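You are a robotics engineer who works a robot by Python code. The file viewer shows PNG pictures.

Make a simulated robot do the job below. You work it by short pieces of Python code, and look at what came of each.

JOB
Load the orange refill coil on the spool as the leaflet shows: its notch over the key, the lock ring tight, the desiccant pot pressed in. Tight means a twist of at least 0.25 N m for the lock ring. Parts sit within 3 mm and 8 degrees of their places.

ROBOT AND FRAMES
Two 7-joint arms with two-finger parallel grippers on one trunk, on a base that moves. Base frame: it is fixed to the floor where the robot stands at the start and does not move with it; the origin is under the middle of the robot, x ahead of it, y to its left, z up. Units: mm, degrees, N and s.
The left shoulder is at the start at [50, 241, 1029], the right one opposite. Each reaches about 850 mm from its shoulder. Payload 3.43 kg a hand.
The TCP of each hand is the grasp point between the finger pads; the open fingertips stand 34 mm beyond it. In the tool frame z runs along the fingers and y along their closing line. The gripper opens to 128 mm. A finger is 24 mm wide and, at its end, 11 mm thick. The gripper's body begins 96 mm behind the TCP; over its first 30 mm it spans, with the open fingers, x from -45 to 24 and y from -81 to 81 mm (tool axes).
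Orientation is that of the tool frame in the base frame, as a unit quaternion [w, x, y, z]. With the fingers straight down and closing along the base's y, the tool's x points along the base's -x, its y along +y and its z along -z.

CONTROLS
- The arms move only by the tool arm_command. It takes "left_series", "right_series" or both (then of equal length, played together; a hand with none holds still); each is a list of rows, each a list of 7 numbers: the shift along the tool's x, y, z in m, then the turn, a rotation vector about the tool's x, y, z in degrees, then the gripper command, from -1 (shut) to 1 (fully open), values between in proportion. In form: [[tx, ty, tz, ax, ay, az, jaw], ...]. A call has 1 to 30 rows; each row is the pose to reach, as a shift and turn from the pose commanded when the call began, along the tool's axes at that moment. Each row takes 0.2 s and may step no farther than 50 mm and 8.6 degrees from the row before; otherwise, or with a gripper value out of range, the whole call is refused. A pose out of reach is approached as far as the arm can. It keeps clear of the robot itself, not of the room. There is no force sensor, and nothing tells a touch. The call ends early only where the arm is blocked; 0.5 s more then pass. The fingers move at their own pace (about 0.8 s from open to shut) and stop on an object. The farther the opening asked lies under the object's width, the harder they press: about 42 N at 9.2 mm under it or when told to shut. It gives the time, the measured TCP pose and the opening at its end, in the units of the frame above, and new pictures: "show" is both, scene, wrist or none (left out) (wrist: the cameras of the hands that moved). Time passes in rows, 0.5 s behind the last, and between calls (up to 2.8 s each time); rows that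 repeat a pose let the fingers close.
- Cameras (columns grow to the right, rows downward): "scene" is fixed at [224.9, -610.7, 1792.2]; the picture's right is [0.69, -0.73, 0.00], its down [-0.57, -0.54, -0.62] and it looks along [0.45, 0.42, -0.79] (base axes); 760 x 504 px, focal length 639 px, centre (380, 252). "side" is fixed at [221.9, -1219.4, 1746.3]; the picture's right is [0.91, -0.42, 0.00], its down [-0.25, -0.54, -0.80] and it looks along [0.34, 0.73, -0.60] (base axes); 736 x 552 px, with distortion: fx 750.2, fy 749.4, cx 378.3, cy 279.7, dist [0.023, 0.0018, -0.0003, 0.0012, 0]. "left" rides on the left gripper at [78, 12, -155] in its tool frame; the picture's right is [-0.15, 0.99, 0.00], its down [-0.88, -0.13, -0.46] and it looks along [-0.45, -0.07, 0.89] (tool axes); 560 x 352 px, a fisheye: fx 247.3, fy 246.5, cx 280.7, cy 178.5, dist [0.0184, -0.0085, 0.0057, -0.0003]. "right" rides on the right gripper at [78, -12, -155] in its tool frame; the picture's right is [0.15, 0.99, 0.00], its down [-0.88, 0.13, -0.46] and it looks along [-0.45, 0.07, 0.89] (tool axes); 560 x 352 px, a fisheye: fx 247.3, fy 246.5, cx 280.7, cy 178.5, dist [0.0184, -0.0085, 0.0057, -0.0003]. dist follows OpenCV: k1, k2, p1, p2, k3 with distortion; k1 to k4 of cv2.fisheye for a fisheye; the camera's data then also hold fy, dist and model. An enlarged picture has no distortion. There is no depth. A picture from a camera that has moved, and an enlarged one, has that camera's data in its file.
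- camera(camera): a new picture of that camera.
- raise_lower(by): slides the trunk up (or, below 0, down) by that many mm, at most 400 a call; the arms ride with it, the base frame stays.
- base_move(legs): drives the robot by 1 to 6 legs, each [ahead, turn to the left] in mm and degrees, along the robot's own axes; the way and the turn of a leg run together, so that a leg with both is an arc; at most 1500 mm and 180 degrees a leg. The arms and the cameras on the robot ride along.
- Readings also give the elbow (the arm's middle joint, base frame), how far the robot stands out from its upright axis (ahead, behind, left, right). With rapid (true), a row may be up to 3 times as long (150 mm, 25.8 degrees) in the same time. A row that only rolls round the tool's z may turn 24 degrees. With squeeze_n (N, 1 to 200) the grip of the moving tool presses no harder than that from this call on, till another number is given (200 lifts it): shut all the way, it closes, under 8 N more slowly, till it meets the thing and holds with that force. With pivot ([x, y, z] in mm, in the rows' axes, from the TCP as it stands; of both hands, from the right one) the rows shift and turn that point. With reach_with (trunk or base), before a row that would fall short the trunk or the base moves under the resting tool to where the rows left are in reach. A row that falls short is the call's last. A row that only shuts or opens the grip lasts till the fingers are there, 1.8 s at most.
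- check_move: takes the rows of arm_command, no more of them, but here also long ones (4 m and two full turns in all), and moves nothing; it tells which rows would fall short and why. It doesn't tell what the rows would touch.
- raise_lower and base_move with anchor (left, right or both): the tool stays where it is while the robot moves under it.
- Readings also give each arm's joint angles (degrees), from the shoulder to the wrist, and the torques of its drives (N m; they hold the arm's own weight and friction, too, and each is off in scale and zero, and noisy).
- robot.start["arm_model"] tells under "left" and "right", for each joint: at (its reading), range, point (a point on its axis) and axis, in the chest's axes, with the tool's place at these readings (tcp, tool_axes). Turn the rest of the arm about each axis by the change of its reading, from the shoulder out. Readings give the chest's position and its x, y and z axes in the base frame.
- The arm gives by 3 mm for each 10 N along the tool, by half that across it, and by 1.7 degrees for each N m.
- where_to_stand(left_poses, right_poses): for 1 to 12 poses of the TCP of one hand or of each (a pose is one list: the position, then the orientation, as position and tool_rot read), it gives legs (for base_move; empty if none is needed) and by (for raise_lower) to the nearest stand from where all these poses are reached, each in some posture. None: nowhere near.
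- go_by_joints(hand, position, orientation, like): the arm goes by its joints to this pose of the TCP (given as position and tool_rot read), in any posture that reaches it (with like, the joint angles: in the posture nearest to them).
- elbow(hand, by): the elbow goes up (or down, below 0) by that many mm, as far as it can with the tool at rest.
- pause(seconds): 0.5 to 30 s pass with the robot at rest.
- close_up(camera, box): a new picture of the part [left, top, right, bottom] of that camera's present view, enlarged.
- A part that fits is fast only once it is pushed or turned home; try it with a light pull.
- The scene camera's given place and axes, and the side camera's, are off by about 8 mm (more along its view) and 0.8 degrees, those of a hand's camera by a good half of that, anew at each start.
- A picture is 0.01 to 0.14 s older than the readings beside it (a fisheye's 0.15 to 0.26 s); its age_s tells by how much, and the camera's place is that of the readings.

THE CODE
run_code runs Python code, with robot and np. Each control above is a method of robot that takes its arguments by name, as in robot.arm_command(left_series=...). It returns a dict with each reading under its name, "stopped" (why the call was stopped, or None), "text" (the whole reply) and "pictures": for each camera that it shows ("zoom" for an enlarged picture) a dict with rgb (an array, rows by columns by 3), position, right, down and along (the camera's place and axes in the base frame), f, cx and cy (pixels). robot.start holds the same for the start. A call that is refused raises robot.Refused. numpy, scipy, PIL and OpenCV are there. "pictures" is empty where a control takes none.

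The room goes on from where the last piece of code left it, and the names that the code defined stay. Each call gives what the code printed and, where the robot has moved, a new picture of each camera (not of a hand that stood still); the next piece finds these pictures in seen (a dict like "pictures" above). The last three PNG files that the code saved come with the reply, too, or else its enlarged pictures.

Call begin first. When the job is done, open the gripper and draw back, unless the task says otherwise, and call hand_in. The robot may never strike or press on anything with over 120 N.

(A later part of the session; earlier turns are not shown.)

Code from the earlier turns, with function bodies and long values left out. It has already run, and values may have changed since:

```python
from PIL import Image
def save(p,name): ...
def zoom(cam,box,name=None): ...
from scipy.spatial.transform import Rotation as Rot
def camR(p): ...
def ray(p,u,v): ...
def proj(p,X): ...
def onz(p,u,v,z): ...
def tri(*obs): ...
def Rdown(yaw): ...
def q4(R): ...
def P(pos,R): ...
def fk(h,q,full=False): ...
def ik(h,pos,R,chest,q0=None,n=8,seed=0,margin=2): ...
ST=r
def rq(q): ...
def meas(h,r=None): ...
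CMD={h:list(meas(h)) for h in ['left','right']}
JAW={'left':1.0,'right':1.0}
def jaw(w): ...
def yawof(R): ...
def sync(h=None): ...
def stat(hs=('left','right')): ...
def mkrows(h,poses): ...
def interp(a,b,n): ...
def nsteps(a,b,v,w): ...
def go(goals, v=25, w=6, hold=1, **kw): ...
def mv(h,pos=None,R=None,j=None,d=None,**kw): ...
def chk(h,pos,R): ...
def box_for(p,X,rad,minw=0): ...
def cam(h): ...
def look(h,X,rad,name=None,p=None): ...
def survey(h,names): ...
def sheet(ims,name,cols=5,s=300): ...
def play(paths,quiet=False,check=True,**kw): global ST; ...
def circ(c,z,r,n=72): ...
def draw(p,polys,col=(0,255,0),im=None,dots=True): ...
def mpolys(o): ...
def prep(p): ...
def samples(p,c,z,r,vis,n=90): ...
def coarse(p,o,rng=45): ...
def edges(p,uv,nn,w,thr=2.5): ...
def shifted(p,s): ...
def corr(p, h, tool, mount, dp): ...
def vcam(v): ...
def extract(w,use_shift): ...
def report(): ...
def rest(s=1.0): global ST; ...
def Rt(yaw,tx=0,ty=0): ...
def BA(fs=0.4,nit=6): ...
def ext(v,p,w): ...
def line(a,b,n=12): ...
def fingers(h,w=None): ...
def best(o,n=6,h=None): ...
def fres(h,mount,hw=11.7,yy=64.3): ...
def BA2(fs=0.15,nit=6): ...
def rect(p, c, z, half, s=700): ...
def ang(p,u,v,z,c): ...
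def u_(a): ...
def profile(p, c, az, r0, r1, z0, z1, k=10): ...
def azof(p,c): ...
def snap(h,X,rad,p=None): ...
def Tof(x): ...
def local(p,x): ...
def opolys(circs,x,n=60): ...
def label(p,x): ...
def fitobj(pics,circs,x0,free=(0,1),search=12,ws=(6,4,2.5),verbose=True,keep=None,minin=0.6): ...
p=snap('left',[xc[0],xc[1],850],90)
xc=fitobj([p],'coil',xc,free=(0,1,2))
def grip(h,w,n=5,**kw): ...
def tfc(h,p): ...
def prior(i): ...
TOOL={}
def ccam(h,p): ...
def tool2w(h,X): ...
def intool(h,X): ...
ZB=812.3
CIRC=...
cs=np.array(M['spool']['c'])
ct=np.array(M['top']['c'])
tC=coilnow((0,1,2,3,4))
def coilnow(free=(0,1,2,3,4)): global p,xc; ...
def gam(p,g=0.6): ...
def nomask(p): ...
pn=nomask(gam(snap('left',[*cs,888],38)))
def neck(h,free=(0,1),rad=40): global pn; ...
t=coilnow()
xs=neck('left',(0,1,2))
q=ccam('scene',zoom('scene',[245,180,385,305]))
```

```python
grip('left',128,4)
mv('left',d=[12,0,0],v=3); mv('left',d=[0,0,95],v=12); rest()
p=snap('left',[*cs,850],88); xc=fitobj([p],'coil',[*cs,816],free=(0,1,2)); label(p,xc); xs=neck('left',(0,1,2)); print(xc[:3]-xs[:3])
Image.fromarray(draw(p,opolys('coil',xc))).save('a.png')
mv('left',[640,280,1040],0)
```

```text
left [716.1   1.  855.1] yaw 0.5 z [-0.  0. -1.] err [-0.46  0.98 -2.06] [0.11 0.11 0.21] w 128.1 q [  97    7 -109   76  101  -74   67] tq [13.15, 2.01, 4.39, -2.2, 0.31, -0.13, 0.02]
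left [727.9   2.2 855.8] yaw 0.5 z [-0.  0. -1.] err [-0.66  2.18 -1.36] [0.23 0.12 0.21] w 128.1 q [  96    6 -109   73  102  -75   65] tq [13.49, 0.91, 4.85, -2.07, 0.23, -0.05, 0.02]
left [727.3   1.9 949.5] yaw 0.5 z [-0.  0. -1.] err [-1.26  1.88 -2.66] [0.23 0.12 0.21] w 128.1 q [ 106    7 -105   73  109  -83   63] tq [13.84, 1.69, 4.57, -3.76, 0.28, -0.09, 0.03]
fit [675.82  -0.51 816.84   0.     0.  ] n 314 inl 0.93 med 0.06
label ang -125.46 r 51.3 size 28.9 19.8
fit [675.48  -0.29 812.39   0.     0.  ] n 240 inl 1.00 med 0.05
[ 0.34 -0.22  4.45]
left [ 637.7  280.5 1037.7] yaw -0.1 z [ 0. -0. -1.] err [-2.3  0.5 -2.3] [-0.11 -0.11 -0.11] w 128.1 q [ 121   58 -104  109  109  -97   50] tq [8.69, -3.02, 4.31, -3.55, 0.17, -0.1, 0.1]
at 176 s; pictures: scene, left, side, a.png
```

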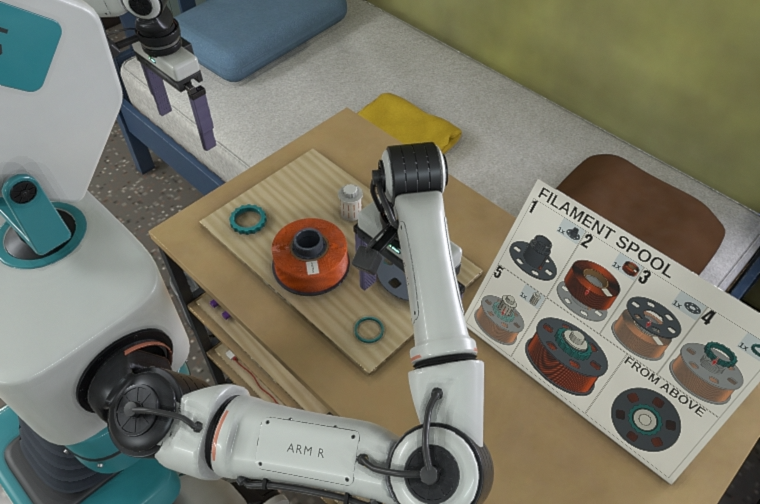

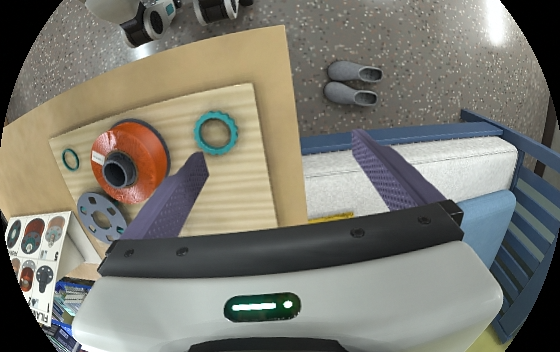

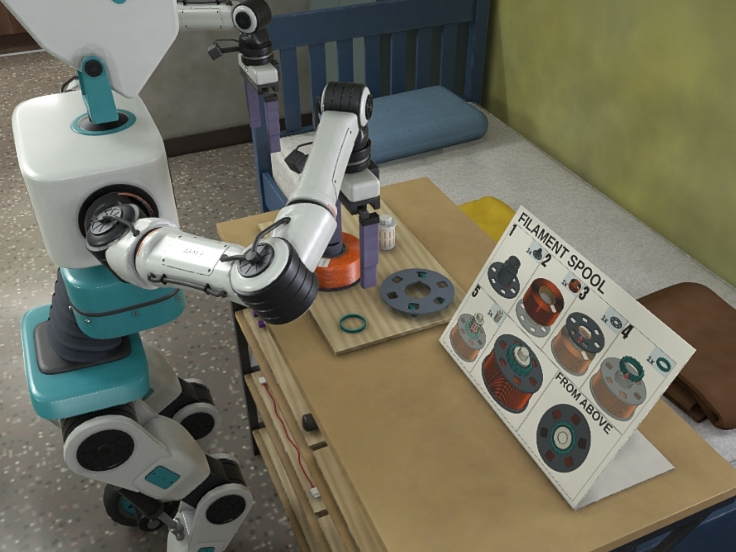

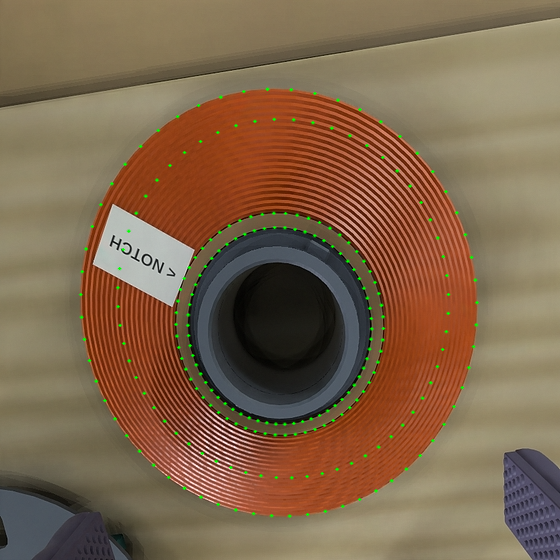

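```python
def Rtilt(yaw,th): return Rot.from_euler('z',yaw,degrees=True)*Rot.from_euler('y',th,degrees=True)*Rdown(0)
def flyaw(p,x,a0,ks=range(6),zt=4.0,show=None):
    # window side edges on the top face; returns angle of window 0
    q=local(p,x); prep(p); out=[]
    for k in ks:
        a=a0+60*k; off=[]
        for s in(-1,1):
            X=np.array([r*u_(a)+s*11.2*u_(a+90)+[0,0,zt] for r in np.linspace(49.5,58,9)])
            uv=proj(q,X); n=proj(q,X+u_(a+90))-uv; sc=np.linalg.norm(n,axis=1).mean(); n/=np.linalg.norm(n,axis=1)[:,None]
            e=edges(p,uv,n,int(2.2*sc))
            if len(e)<5: break
            off.append(np.median([onz(q,u,v,zt)@u_(a+90) for u,v in e]))
        if len(off)==2: out.append((k,round(float(a0+np.degrees((off[0]+off[1])/2/53.7)),2),round(float(off[1]-off[0]),1)))
    print('windows',out); return float(np.mean([o[1] for o in out]))
TH=30; YP=-155.6
mv('right',[690,-200,1000],-80,j=jaw(93))
mv('right',np.r_[ct,900]+10.5*u_(YP),Rtilt(YP,TH)); rest()
p=snap('right',[*ct,830],85); xt=fitobj([p],'top',[*ct,826.13],free=(0,1,2)); at=flyaw(p,xt,54.4)
print(TOOL['right'][0]-CMD['right'][0],np.degrees((TOOL['right'][1]*CMD['right'][1].inv()).as_rotvec()))
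Image.fromarray(draw(p,opolys('top',xt)+fingers('right'))).save('a.png')
```

```text
right [ 689.8 -201.8 1000. ] yaw -79.9 z [-0. -0. -1.] err [-0.2 -1.8  0. ] [-0.01  0.16  0.07] w 93.0 q [109  42 -98  98 -75  93 -45] tq [12.44, -1.39, 5.78, -0.78, -0.11, 0.0, -0.09]
right [ 788.9 -162.8  900.9] yaw -155.6 z [ 0.46  0.21 -0.86] err [-0.09  0.2   0.9 ] [ 0.19 -0.19  0.01] w 93.0 q [  94   46 -102  103 -108   56   40] tq [12.87, -0.25, 6.5, 0.49, -0.41, -0.44, 0.01]
fit [ 797.82 -158.32  826.42    0.      0.  ] n 202 inl 0.86 med 0.06
windows [(0, 54.7, 21.9), (2, 54.73, 21.6), (3, 54.52, 21.6), (4, 54.6, 21.7), (5, 54.63, 21.7)]
[-2.13  0.2   1.25] [ 0.32 -0.26  0.27]
at 184 s; pictures: scene, right, side, a.png
```

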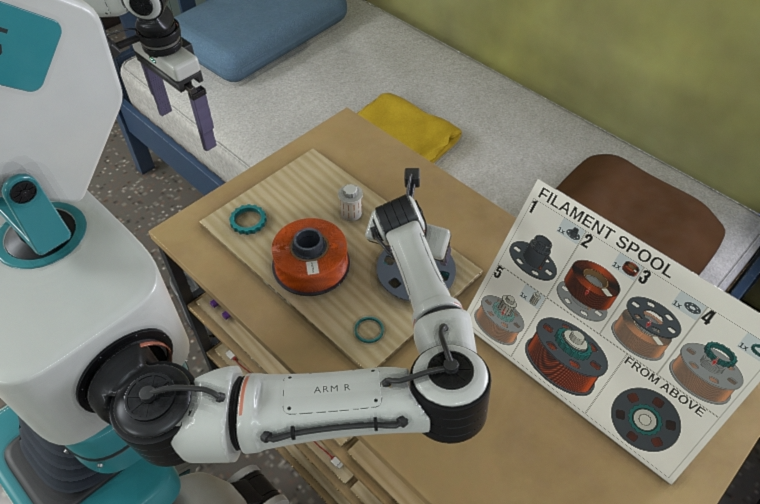

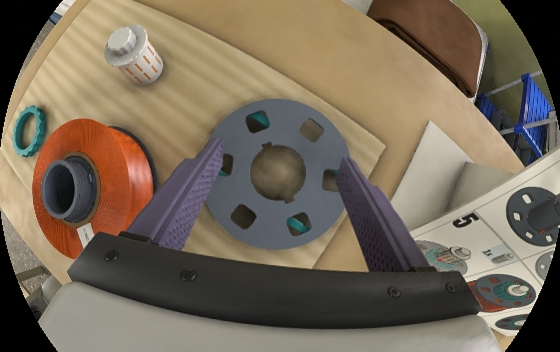

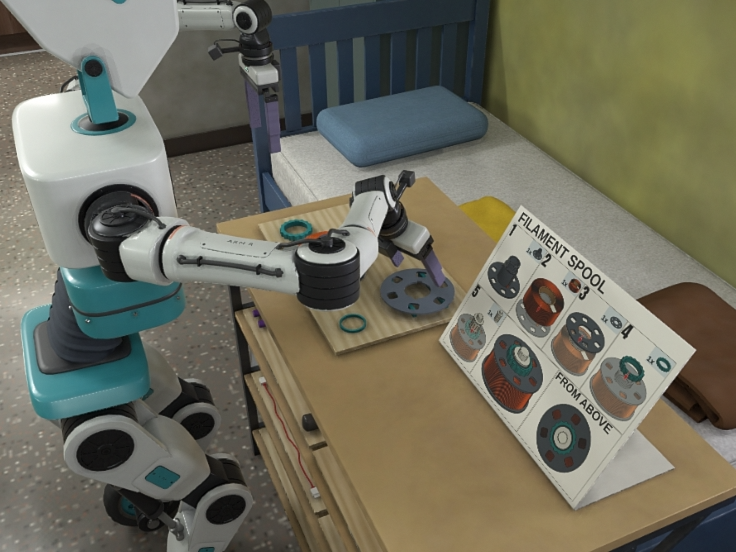

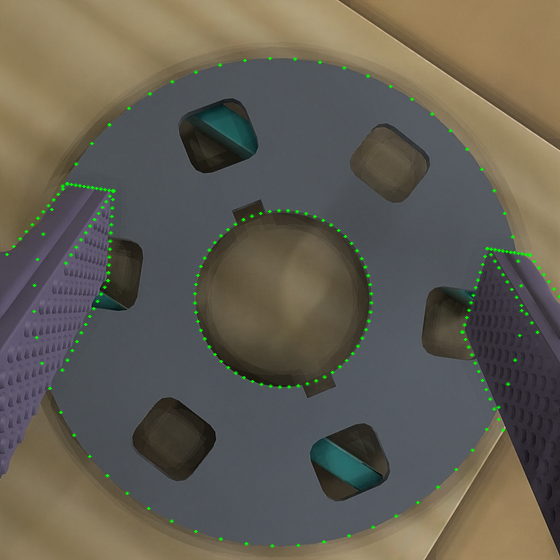

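```python
def topnow(h='right',free=(0,1,2),X=None,rad=85,minin=0.6):
    global p,xt
    X=xt if X is None else X
    p=snap(h,[X[0],X[1],X[2]+4],rad); xt=fitobj([p],'top',X,free=free,minin=minin); return xt
def winerr():
    corner=tool2w('right',[-11.6,0,34]); want=xt[:3]+[0,0,4]+3.75*u_(YP)
    e=want-corner; print('to window',e,'in yaw frame',e@u_(YP),e@u_(YP+90),'yaw',yawof(TOOL['right'][1])); return e
e=winerr()
mv('right',d=e+[0,0,4],v=8); rest(); topnow(); e=winerr()
Image.fromarray(draw(p,opolys('top',xt)+fingers('right'))).save('a.png')
```

```text
to window [  1.07  -0.17 -35.63] in yaw frame -0.8978336103089192 0.5994268055561679 yaw -155.33213446886228
right [ 789.1 -163.9  868.1] yaw -155.4 z [ 0.46  0.21 -0.86] err [-0.95 -0.73 -0.27] [ 0.15 -0.12  0.15] w 93.0 q [  90   45 -103  102 -112   53   41] tq [12.88, -0.82, 6.04, 0.72, -0.43, -0.41, 0.03]
fit [ 799.65 -158.49  825.88    0.      0.  ] n 199 inl 0.81 med 0.06
to window [-0.08 -0.4  -3.56] in yaw frame 0.23558068877363805 0.33507068316336464 yaw -155.45693337709528
at 186 s; pictures: scene, right, side, a.png
```

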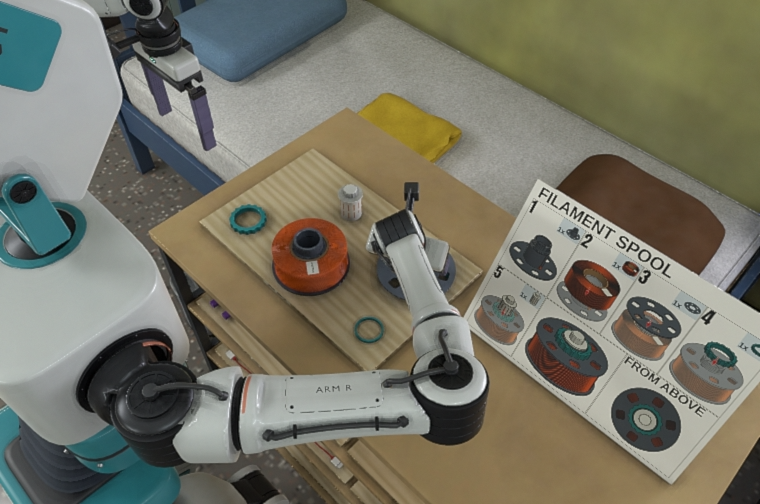

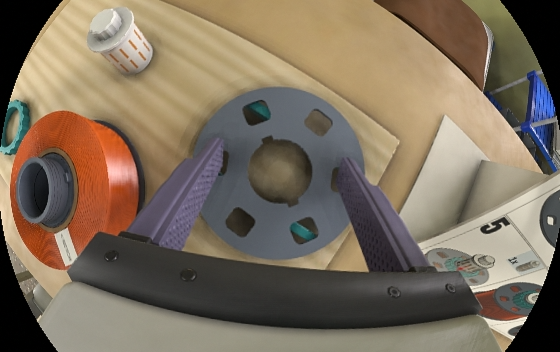

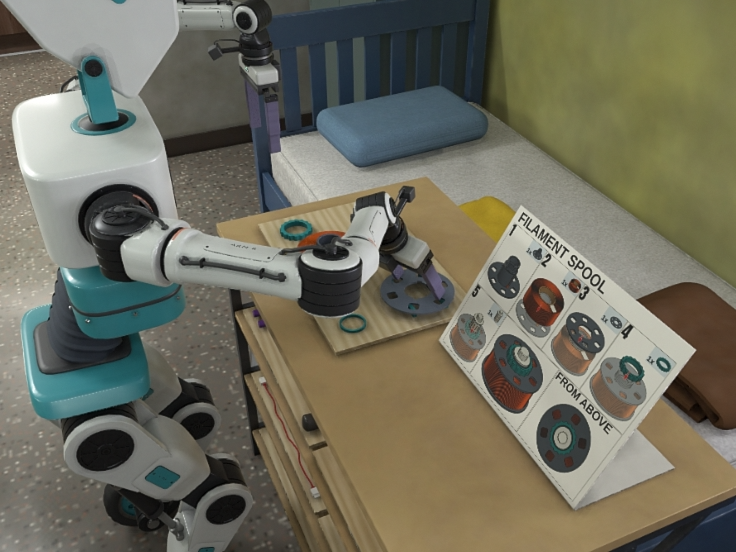

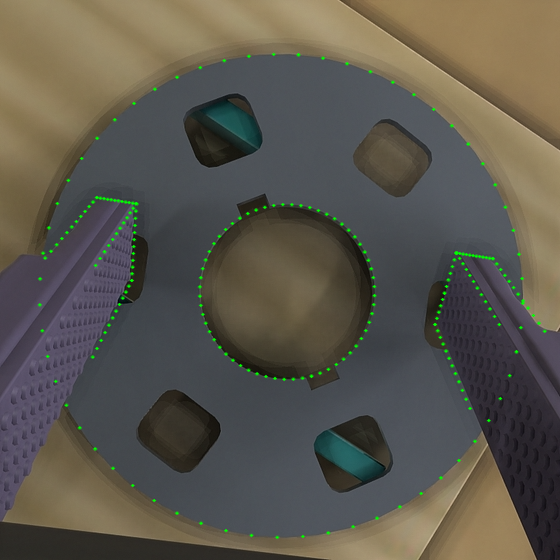

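```python
mv('right',d=e+[0,0,-6.5],v=2); rest(); topnow(); e=winerr()
Image.fromarray(draw(p,opolys('top',xt)+fingers('right'))).save('a.png')
zoom('side',[370,245,470,325],'b.png')
```

```text
right [ 789.8 -162.6  858.3] yaw -155.5 z [ 0.46  0.21 -0.86] err [-0.18  0.97 -0.01] [ 0.17 -0.23  0.15] w 93.0 q [  90   45 -104  102 -113   52   42] tq [12.35, -1.0, 5.85, 0.31, -0.37, -0.3, -0.01]
fit [ 799.37 -160.51  824.82    0.      0.  ] n 186 inl 0.78 med 0.07
to window [-0.7  -0.81  6.45] in yaw frame 0.9694997696265122 0.44730257140517954 yaw -155.39436720676667
at 189 s; pictures: scene, right, side, a.png, b.png
```

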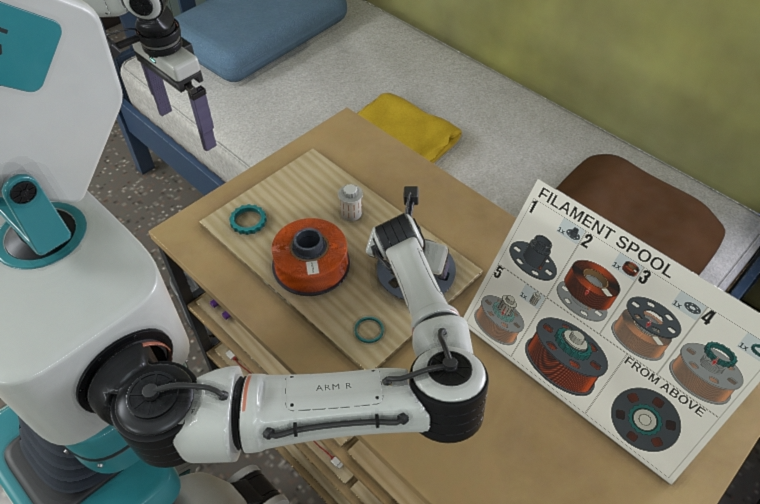

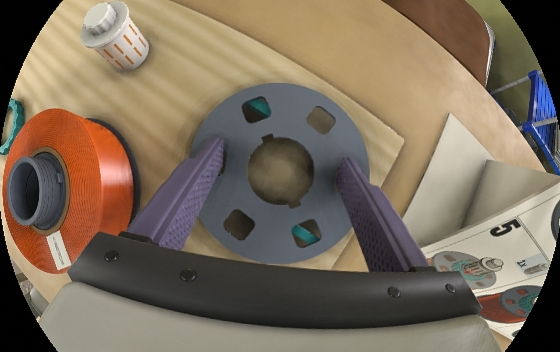

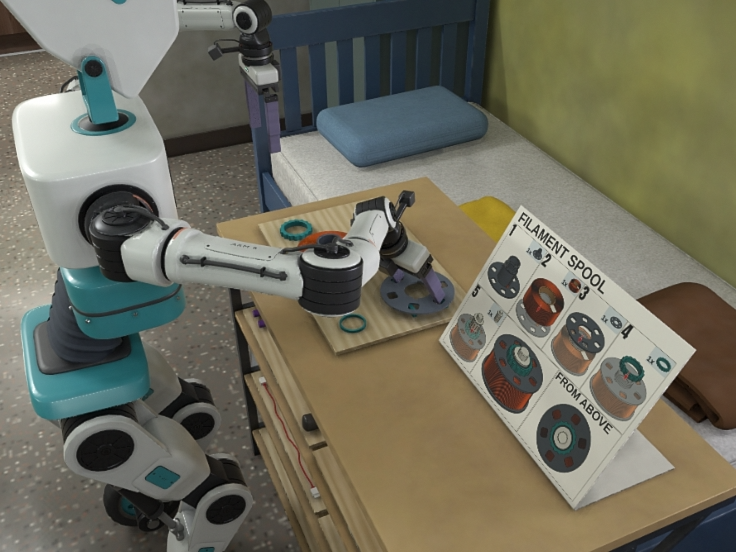

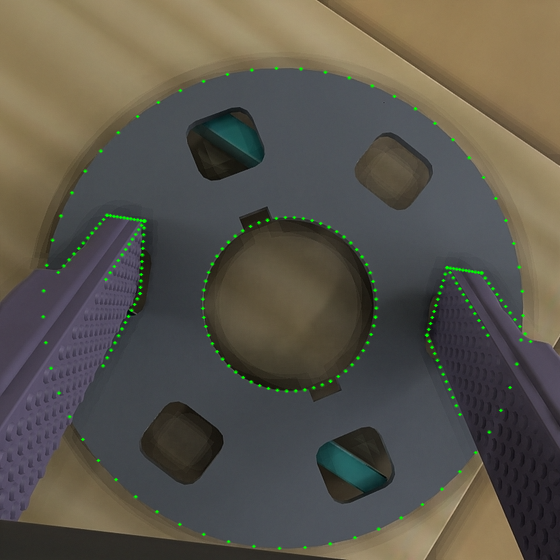

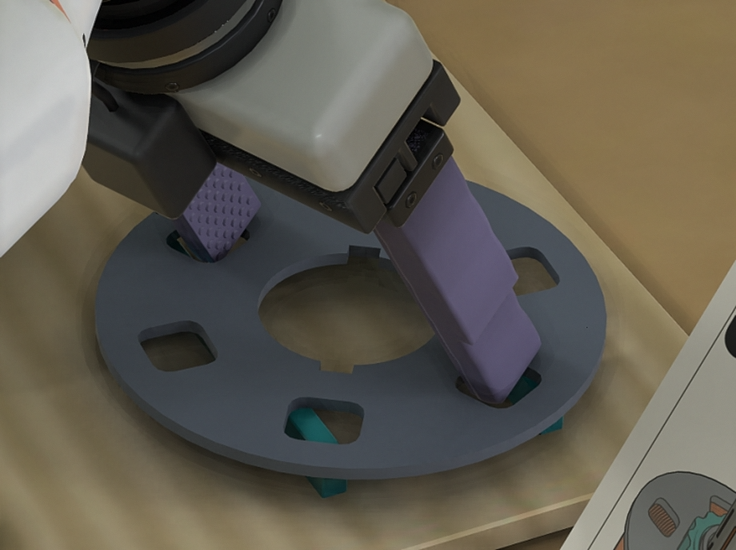

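```python
mv('right',d=[e[0]*0.8,e[1]*0.8,0],v=1)
grip('right',84,4); grip('right',74,4); rest(); topnow(free=(0,1,2,3,4)); e=winerr(); tT=intool('right',xt); print(tT)
mv('right',d=[0,0,8],v=2); rest(); xt[2]+=8; topnow(free=(0,1,2,3,4)); print(intool('right',xt))
rest(3); topnow(free=(0,1,2,3,4)); tT=intool('right',xt); print(tT); at=flyaw(p,xt,54.6,ks=(0,2,3,5)); print(at,yawof(TOOL['right'][1]))
Image.fromarray(draw(p,opolys('top',xt)+fingers('right'))).save('a.png')
zoom('side',[370,245,470,325],'b.png')
```

```text
right [ 789.3 -163.2  858.1] yaw -155.4 z [ 0.46  0.21 -0.86] err [-0.12  1.02 -0.21] [ 0.15 -0.12  0.15] w 93.0 q [  90   45 -105  102 -113   52   42] tq [13.09, 0.25, 6.22, 0.29, -0.25, -0.4, -0.09]
right [ 790.  -163.6  858.9] yaw -155.3 z [ 0.46  0.21 -0.86] err [0.58 0.62 0.59] [ 0.14 -0.23  0.25] w 88.2 q [  90   45 -105  102 -113   52   42] tq [12.17, -0.1, 5.42, 0.47, -0.08, -0.17, 0.04]
right [ 790.  -163.6  858.9] yaw -155.4 z [ 0.46  0.21 -0.86] err [0.58 0.62 0.59] [ 0.16 -0.34  0.25] w 88.1 q [  90   45 -104  102 -113   52   42] tq [11.81, -0.38, 5.01, 0.68, -0.13, -0.14, -0.04]
fit [ 799.81 -159.09  825.48    0.37    0.05] n 192 inl 0.83 med 0.06
to window [0.21 0.19 6.06] in yaw frame -0.2695253612008938 -0.09151360779249552 yaw -155.4573249801304
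[-7.09 -0.08 34.26]
right [ 789.7 -162.7  866. ] yaw -155.3 z [ 0.46  0.21 -0.86] err [ 0.28  1.52 -0.31] [ 0.14 -0.23  0.25] w 87.8 q [  91   45 -104  102 -112   52   41] tq [14.09, -1.1, 6.7, 0.1, -0.32, -0.33, -0.06]
fit [ 799.38 -158.58  833.62    0.63    0.13] n 173 inl 0.87 med 0.07
[-7.16  0.02 34.24]
fit [ 799.38 -158.64  833.52    0.51    0.18] n 172 inl 0.84 med 0.07
[-7.13 -0.01 34.25]
windows [(0, 55.3, 21.8), (2, 54.83, 21.5), (3, 54.53, 21.3), (5, 55.18, 21.7)]
54.96 -155.3557628964932
at 198 s; pictures: scene, right, side, a.png, b.png
```

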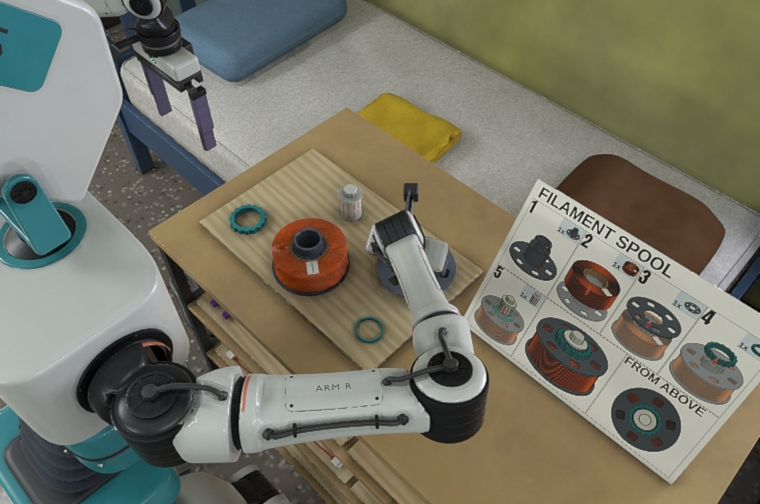

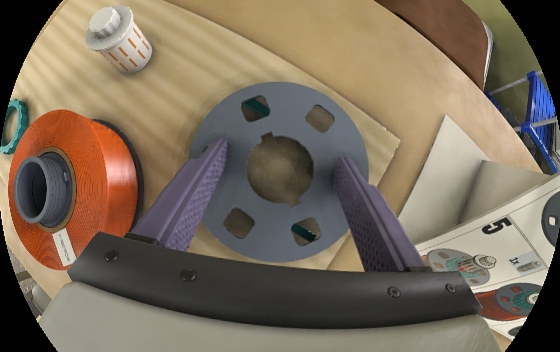

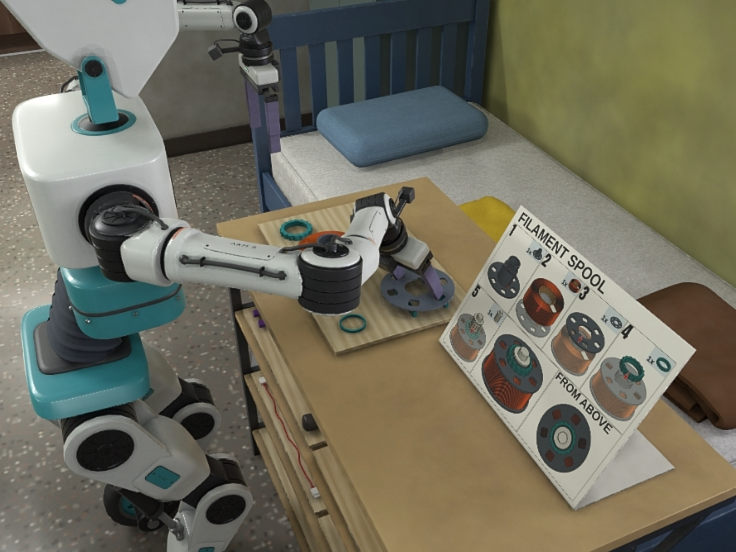

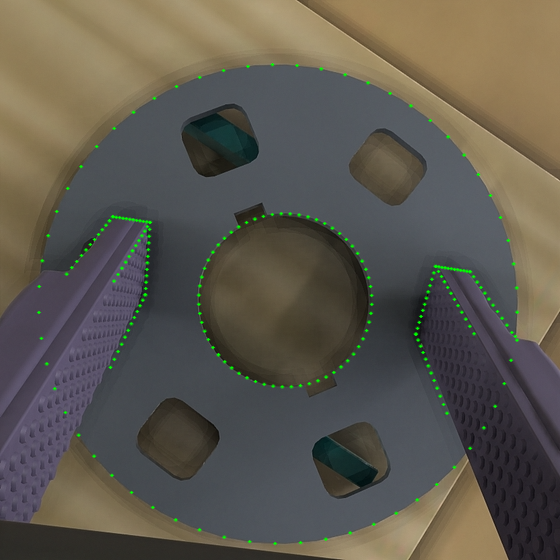

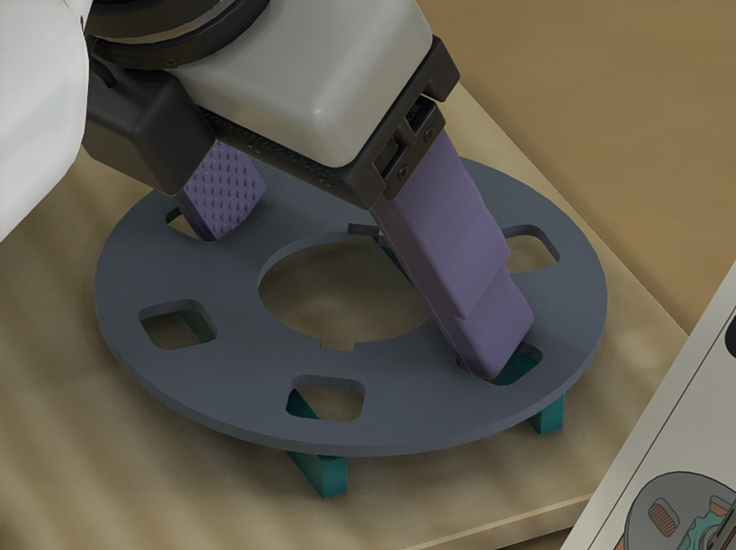

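```python
def rotmove(h,pt_tool,dst,dyaw,v=10,w=4,**kw):
    # carry a point of the tool in a straight line while turning about the vertical
    p0,R0_=CMD[h]; a=p0+R0_.apply(pt_tool); dst=np.array(dst,float)
    n=max(1,int(np.ceil(max(np.linalg.norm(dst-a)/v,abs(dyaw)/w)))); ps=[]
    for k in range(1,n+1):
        R=Rot.from_euler('z',dyaw*k/n,degrees=True)*R0_; ps.append((a+(dst-a)*k/n-R.apply(pt_tool),R,JAW[h]))
    return play({h:ps+[ps[-1]]},**kw)
def heldtop(free=(0,1,2,3,4),minin=0.5):
    global p,xt
    f=cam('right'); ccam('right',f); X=tool2w('right',tT)
    p=snap('right',X+[0,0,4],82,p=f); xt=fitobj([p],'top',X,free=free,search=6,minin=minin); t=intool('right',xt); print('in tool',t,'w',ST['right_grip_width'],'tool-cmd',TOOL['right'][0]-CMD['right'][0]); return t
mv('right',d=[0,0,70],v=8)
rotmove('right',tT,[cs[0],cs[1],902],89.4); rest(); heldtop(); at=flyaw(p,xt,144.3,ks=(0,2,3,5))
pn=nomask(gam(snap('right',[*cs,888],40))); 
Image.fromarray(draw(pn,opolys('neck',[*cs,ZB])+opolys('top',xt))).save('a.png');save(p,'b.png')
```

```text
right [ 788.3 -163.4  936.2] yaw -155.3 z [ 0.46  0.21 -0.86] err [-1.12  0.82 -0.11] [ 0.14 -0.23  0.25] w 87.8 q [  98   46  -99  104 -104   60   38] tq [13.2, -0.72, 6.43, -0.32, -0.33, -0.43, -0.04]
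right [679.4  -9.8 936.3] yaw -66.1 z [-0.2   0.46 -0.86] err [ 0.31 -0.1   1.07] [ 0.3  -0.16  0.06] w 87.8 q [ 89  27 -89  87 -66  73 -58] tq [14.14, -0.38, 6.08, 0.31, 0.45, -0.22, -0.05]
fit [674.68   0.48 902.64  -0.39  -0.13] n 182 inl 0.88 med 0.05
in tool [-7.18 -0.17 34.34] w 87.8 tool-cmd [0.15 0.16 0.73]
windows [(0, 144.7, 21.3), (2, 144.29, 21.5), (3, 143.91, 21.4), (5, 144.37, 21.5)]
at 207 s; pictures: scene, right, side, a.png, b.png
```

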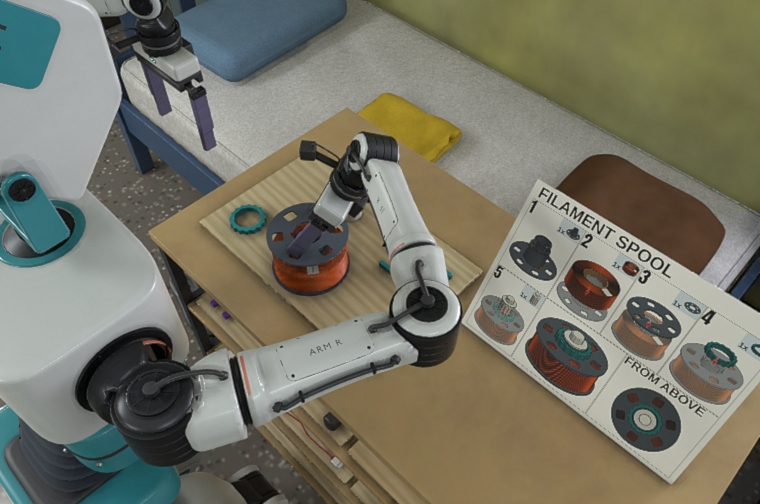

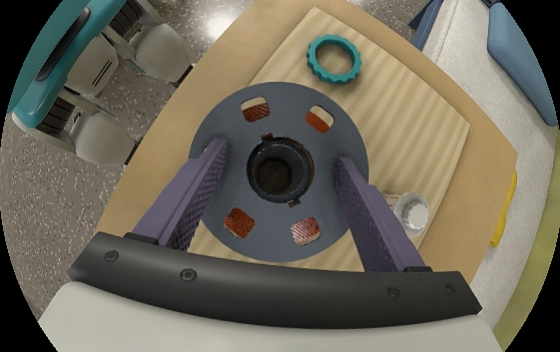

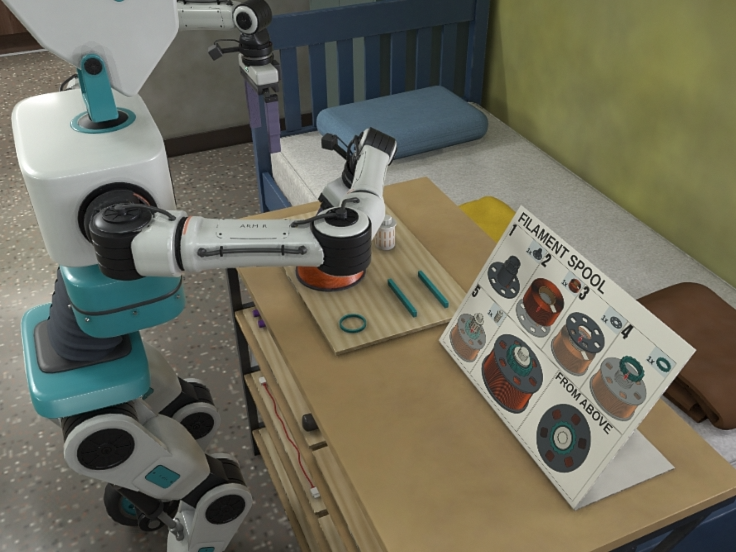

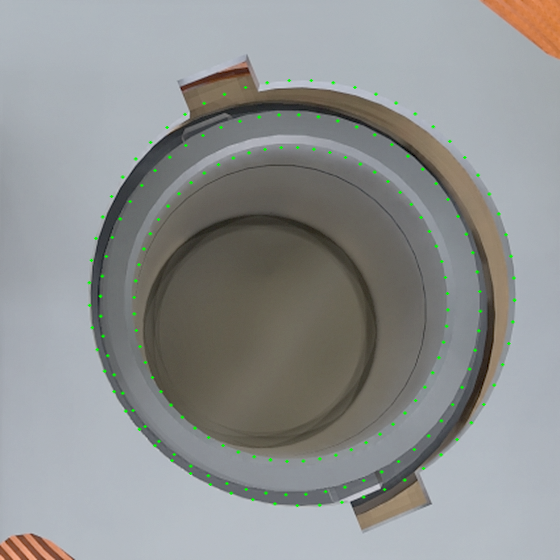

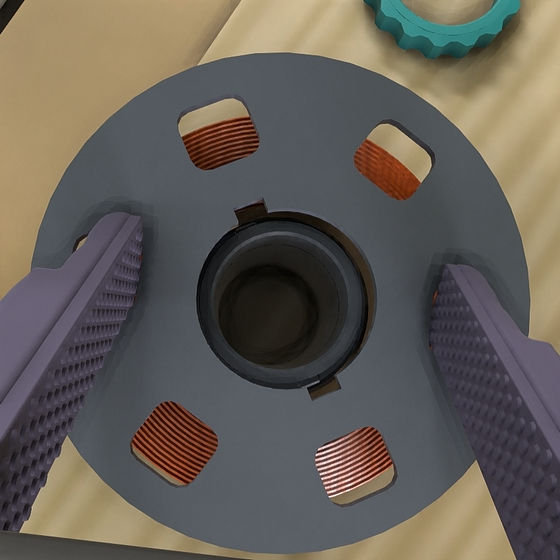

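```python
def align_top():
    global pn,xs
    heldtop()
    pn=nomask(gam(snap('right',[*cs,888],40)))
    xs=fitobj([pn],[(75.6,21.84,'all')],[*cs,ZB],free=(0,1),search=8,ws=(6,4,3),minin=0.4)
    xh=fitobj([pn],[(4,27.02,'all')],xt,free=(0,1),search=0,ws=(5,4,3),minin=0.4)
    print('top-neck',xt[:2]-xs[:2],xh[:2]-xs[:2],'height',xt[2]-ZB)
    Image.fromarray(draw(pn,opolys('neck',xs)+opolys('top',xh))).save('a.png'); return xh[:2]-xs[:2]
e=align_top()
mv('right',d=[-e[0],-e[1],891-xt[2]],v=3); rest(); e=align_top()
```

```text
fit [674.68   0.48 902.64  -0.39  -0.12] n 183 inl 0.88 med 0.05
in tool [-7.18 -0.16 34.34] w 87.8 tool-cmd [0.15 0.16 0.73]
fit [674.27   0.63 812.3    0.     0.  ] n 116 inl 0.97 med 0.08
fit [674.83   0.48 902.64  -0.39  -0.12] n 89 inl 0.89 med 0.05
top-neck [ 0.41 -0.15] [ 0.55 -0.15] height 90.33908342738971
right [678.2  -9.6 922.8] yaw -66.0 z [-0.2   0.46 -0.86] err [-0.33 -0.05 -0.79] [ 0.25 -0.04  0.17] w 87.8 q [ 88  27 -90  87 -67  72 -58] tq [14.13, -0.24, 6.22, 0.56, 0.38, -0.35, -0.03]
fit [674.22   0.85 889.22  -0.26   0.01] n 205 inl 0.90 med 0.06
in tool [-7.3  -0.17 34.37] w 87.8 tool-cmd [ 0.22  0.51 -0.95]
fit [674.74   0.94 812.3    0.     0.  ] n 118 inl 0.99 med 0.08
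fit [674.22   0.92 889.22  -0.26   0.01] n 86 inl 0.88 med 0.03
top-neck [-0.52 -0.09] [-0.52 -0.02] height 76.92310287353905
at 209 s; pictures: scene, right, side, a.png
```

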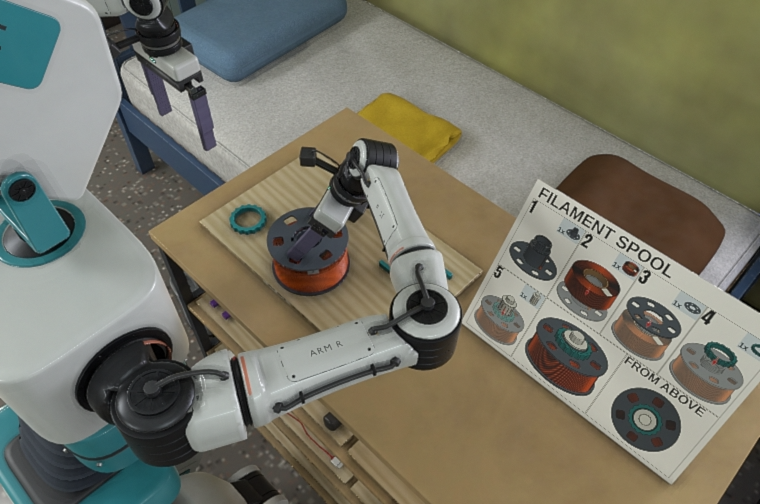

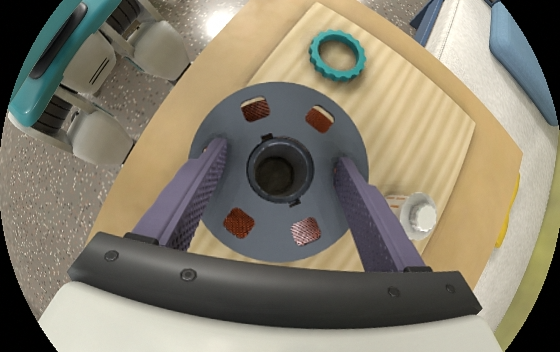

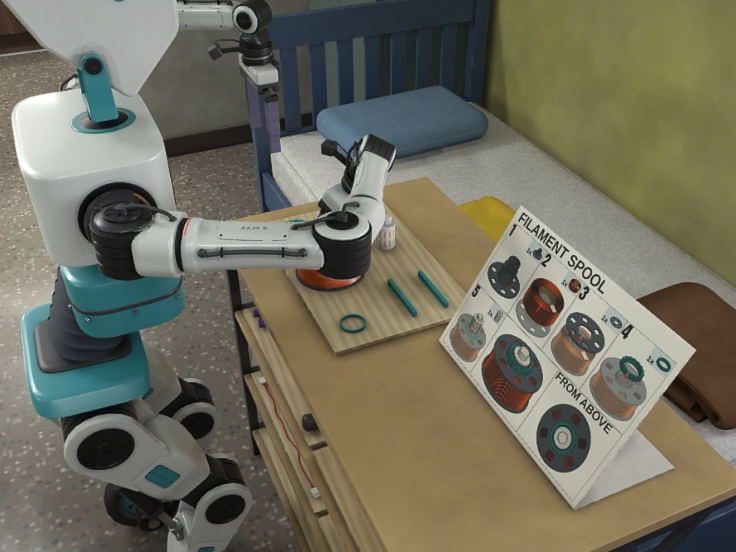

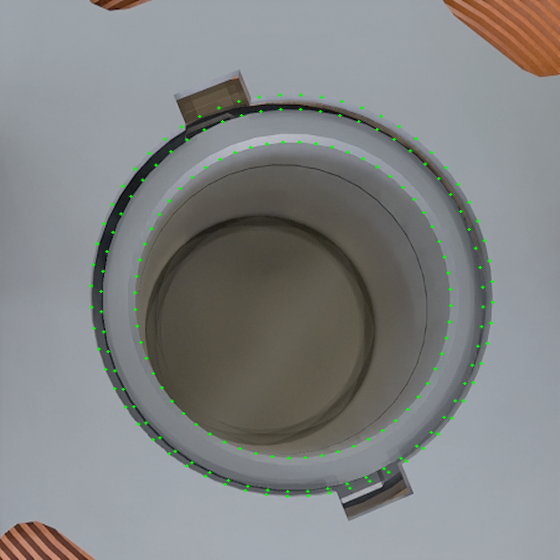

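```python
mv('right',d=[0.5,0,0],v=1)
mv('right',d=[0,0,-5],v=1); rest(0.5); e=align_top()
assert xt[2]<887 and abs(xt[3:]).max()<1.5
mv('right',d=[-e[0]*0.6,-e[1]*0.6,-10],v=1.5); rest(0.5); e=align_top(); at=flyaw(p,xt,144.3,ks=(0,2,3,5))
```

```text
right [681.3  -9.5 922.2] yaw -66.2 z [-0.2   0.46 -0.86] err [ 2.27  0.05 -1.39] [ 0.18 -0.09 -0.  ] w 87.8 q [ 88  27 -90  87 -67  72 -59] tq [14.2, -0.75, 6.28, 0.55, 0.52, -0.21, -0.07]
right [678.3  -9.3 918.6] yaw -66.0 z [-0.2   0.46 -0.86] err [-0.73  0.25  0.01] [ 0.25 -0.04  0.17] w 87.8 q [ 87  27 -90  87 -67  72 -59] tq [14.17, -0.99, 6.07, 0.39, 0.44, -0.3, -0.05]
fit [675.29  -0.89 886.01  -0.37  -0.2 ] n 186 inl 0.87 med 0.04
in tool [-7.22 -0.18 34.32] w 87.8 tool-cmd [ 0.74 -1.25  0.76]
fit [674.54  -0.74 812.3    0.     0.  ] n 120 inl 0.98 med 0.10
fit [675.36  -0.9  886.01  -0.37  -0.2 ] n 102 inl 0.91 med 0.03
top-neck [ 0.75 -0.15] [ 0.82 -0.16] height 73.70708681186875
right [679.8  -9.3 908.7] yaw -66.0 z [-0.2   0.46 -0.86] err [1.26 0.15 0.11] [ 0.25 -0.04  0.17] w 87.8 q [ 86  27 -90  87 -68  71 -59] tq [14.2, -0.06, 6.13, 0.89, 0.45, -0.33, 0.0]
fit [675.     0.73 875.    -2.01   0.12] n 165 inl 0.79 med 0.11
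in tool [-6.47  0.32 34.25] w 87.8 tool-cmd [ 0.75 -0.57 -0.71]
fit [674.81   0.46 812.3    0.     0.  ] n 120 inl 0.98 med 0.06
fit [674.98   0.74 875.    -2.01   0.12] n 55 inl 0.80 med 0.12
top-neck [0.19 0.26] [0.17 0.27] height 62.69510212110663
windows [(0, 145.41, 21.6), (2, 144.14, 21.3), (3, 143.2, 21.7), (5, 144.49, 21.7)]
at 214 s; pictures: scene, right, side, a.png
```

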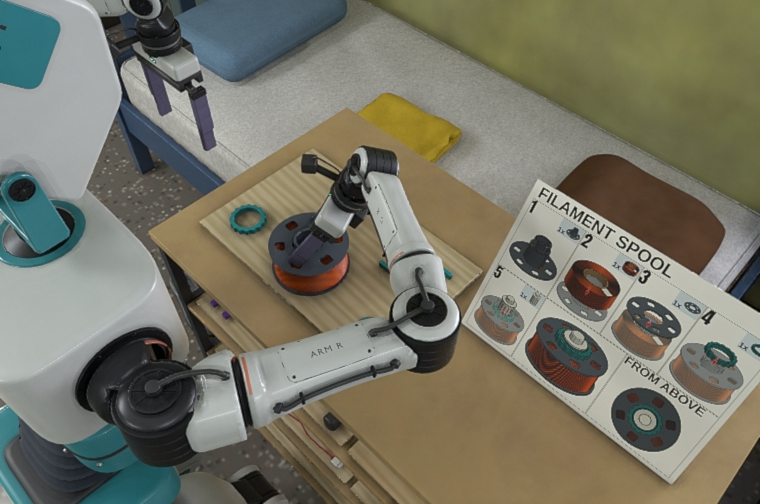

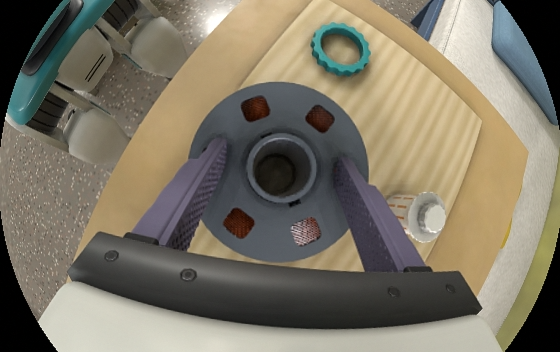

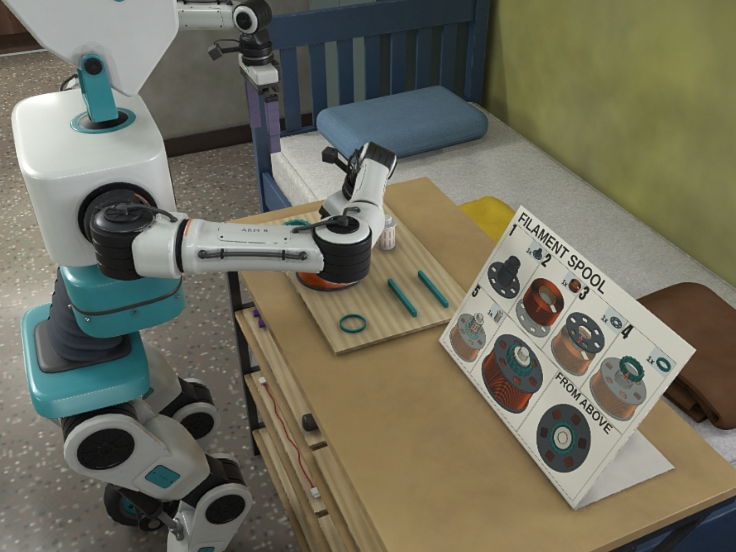

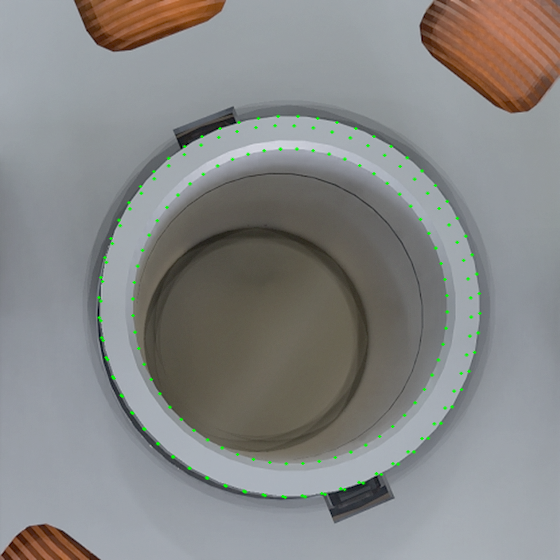

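```python
def outer(free=(0,1,2)):
    global p,xt
    f=cam('right'); ccam('right',f); X=tool2w('right',tT)
    p=snap('right',X+[0,0,4],82,p=f); xt=fitobj([p],[(4,74.62,'all')],X,free=free,search=6); print('in tool',intool('right',xt),'tool-cmd',TOOL['right'][0]-CMD['right'][0])
outer()
mv('right',d=[0,0,-5.5],v=1); rest(); outer(); xs=neck('right',(0,1,2)); print(xt[:3]-xs[:3]); save(pn,'a.png'); save(p,'b.png')
zoom('scene',[250,195,376,300],'c.png')
```

```text
fit [674.88  -0.16 874.53   0.     0.  ] n 96 inl 0.99 med 0.03
in tool [-7.36 -0.15 34.27] tool-cmd [ 0.75 -0.57 -0.71]
right [679.8  -8.7 903.4] yaw -66.0 z [-0.2   0.46 -0.86] err [1.26 0.75 0.31] [0.06 0.09 0.22] w 87.8 q [ 86  27 -90  86 -68  71 -59] tq [13.34, -0.84, 5.45, 0.83, 0.22, -0.23, -0.05]
fit [674.96   1.31 870.01   0.     0.  ] n 96 inl 0.99 med 0.04
in tool [-7.32 -0.23 34.3 ] tool-cmd [1.07 0.89 0.26]
fit [674.86   0.91 811.81   0.     0.  ] n 239 inl 0.99 med 0.04
[ 0.1  0.4 58.2]
at 216 s; pictures: scene, right, side, a.png, b.png, c.png
```

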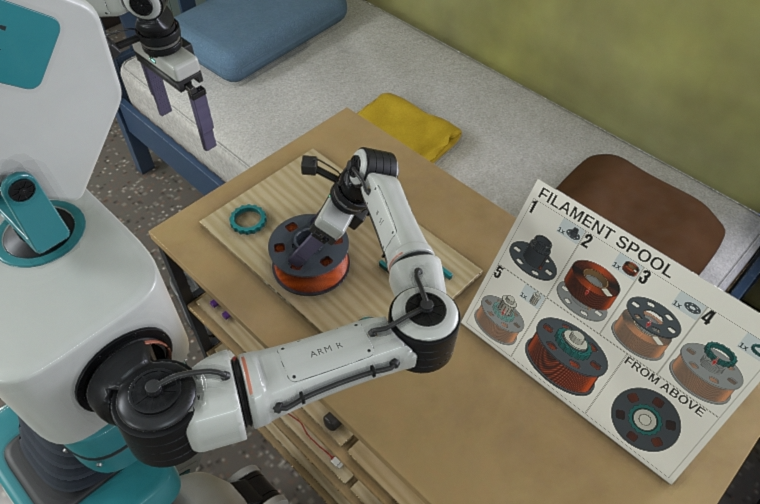

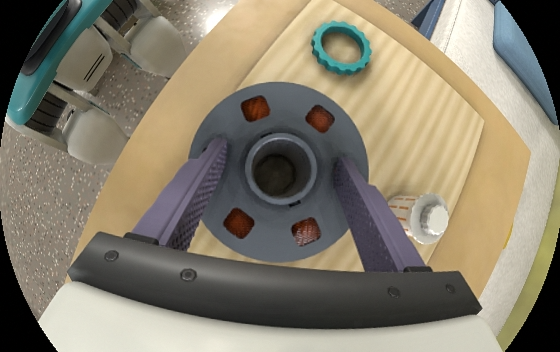

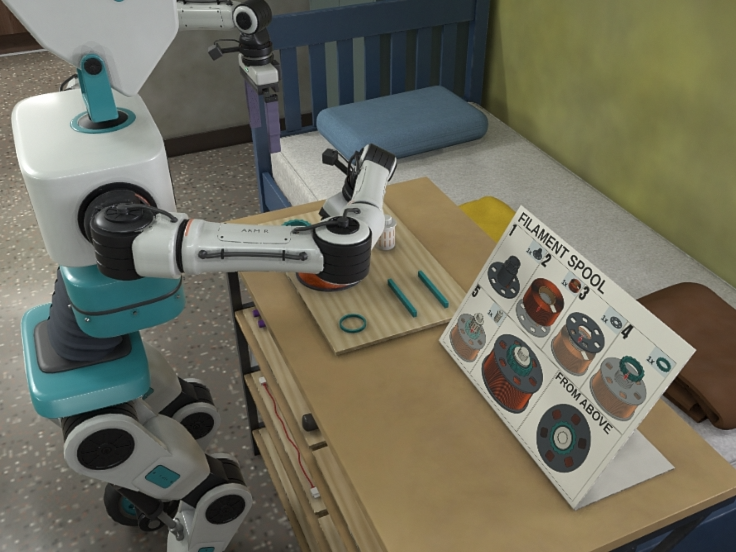

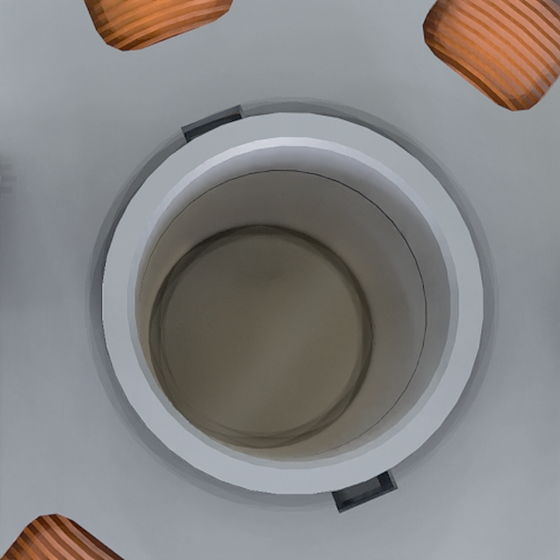

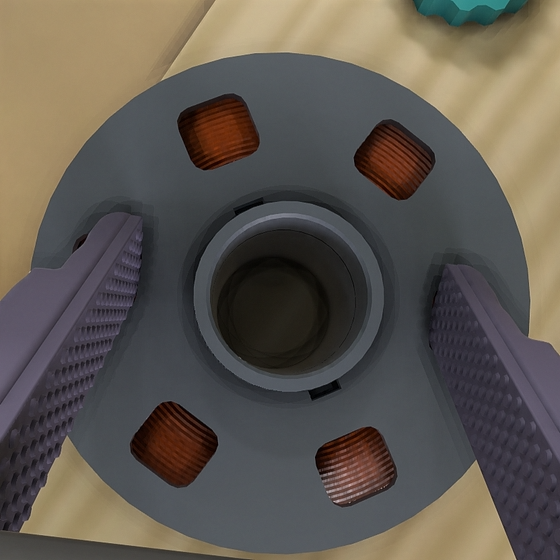

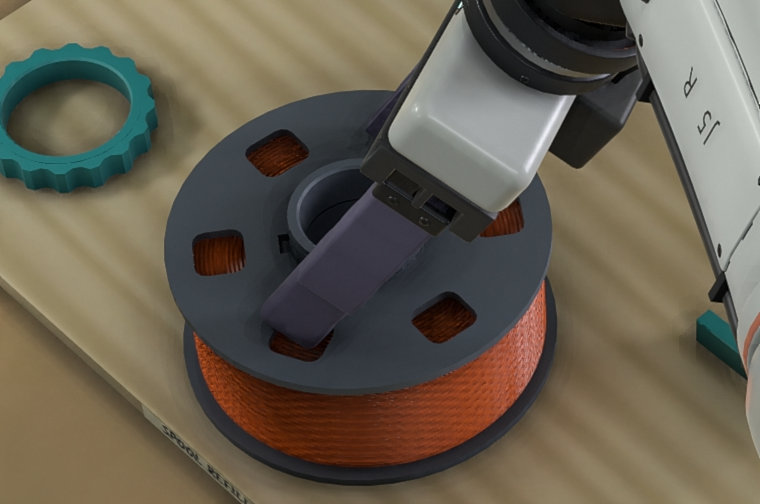

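```python
grip('right',93,5); rest(0.5)
mv('right',d=[0,0,10],v=2); mv('right',d=[0,0,30],v=10); rest()
p=snap('right',[*cs,872],85); xt=fitobj([p],[(4,74.62,'all')],[*cs,868],free=(0,1,2)); xs=neck('right',(0,1,2)); print(xt[:3]-xs[:3]); at=flyaw(p,xt,144.3,ks=(0,2,3,5))
save(pn,'a.png'); save(p,'b.png')
```

```text
right [680.   -8.8 903.4] yaw -66.0 z [-0.2   0.46 -0.86] err [1.46 0.65 0.31] [0.06 0.09 0.22] w 92.9 q [ 86  27 -90  86 -68  71 -60] tq [13.12, -0.44, 5.02, 0.95, 0.27, -0.02, -0.04]
right [680.1  -8.6 912. ] yaw -66.0 z [-0.2   0.46 -0.86] err [ 1.56  0.85 -1.09] [0.06 0.09 0.22] w 92.9 q [ 87  27 -90  87 -67  72 -59] tq [14.75, -0.07, 6.06, 0.71, 0.47, -0.12, -0.02]
right [678.1 -10.8 944.1] yaw -66.0 z [-0.2   0.46 -0.86] err [-0.44 -1.35  1.01] [0.06 0.09 0.22] w 92.9 q [ 89  27 -88  87 -66  74 -57] tq [13.66, -0.92, 5.77, 0.08, 0.37, -0.32, -0.07]
fit [673.79   1.2  868.5    0.     0.  ] n 88 inl 1.00 med 0.04
fit [673.66   0.73 811.54   0.     0.  ] n 240 inl 0.99 med 0.04
[ 0.13  0.47 56.97]
windows [(0, 144.49, 21.7), (2, 144.44, 21.7), (3, 144.35, 21.8), (5, 144.39, 21.7)]
at 222 s; pictures: scene, right, side, a.png, b.png
```

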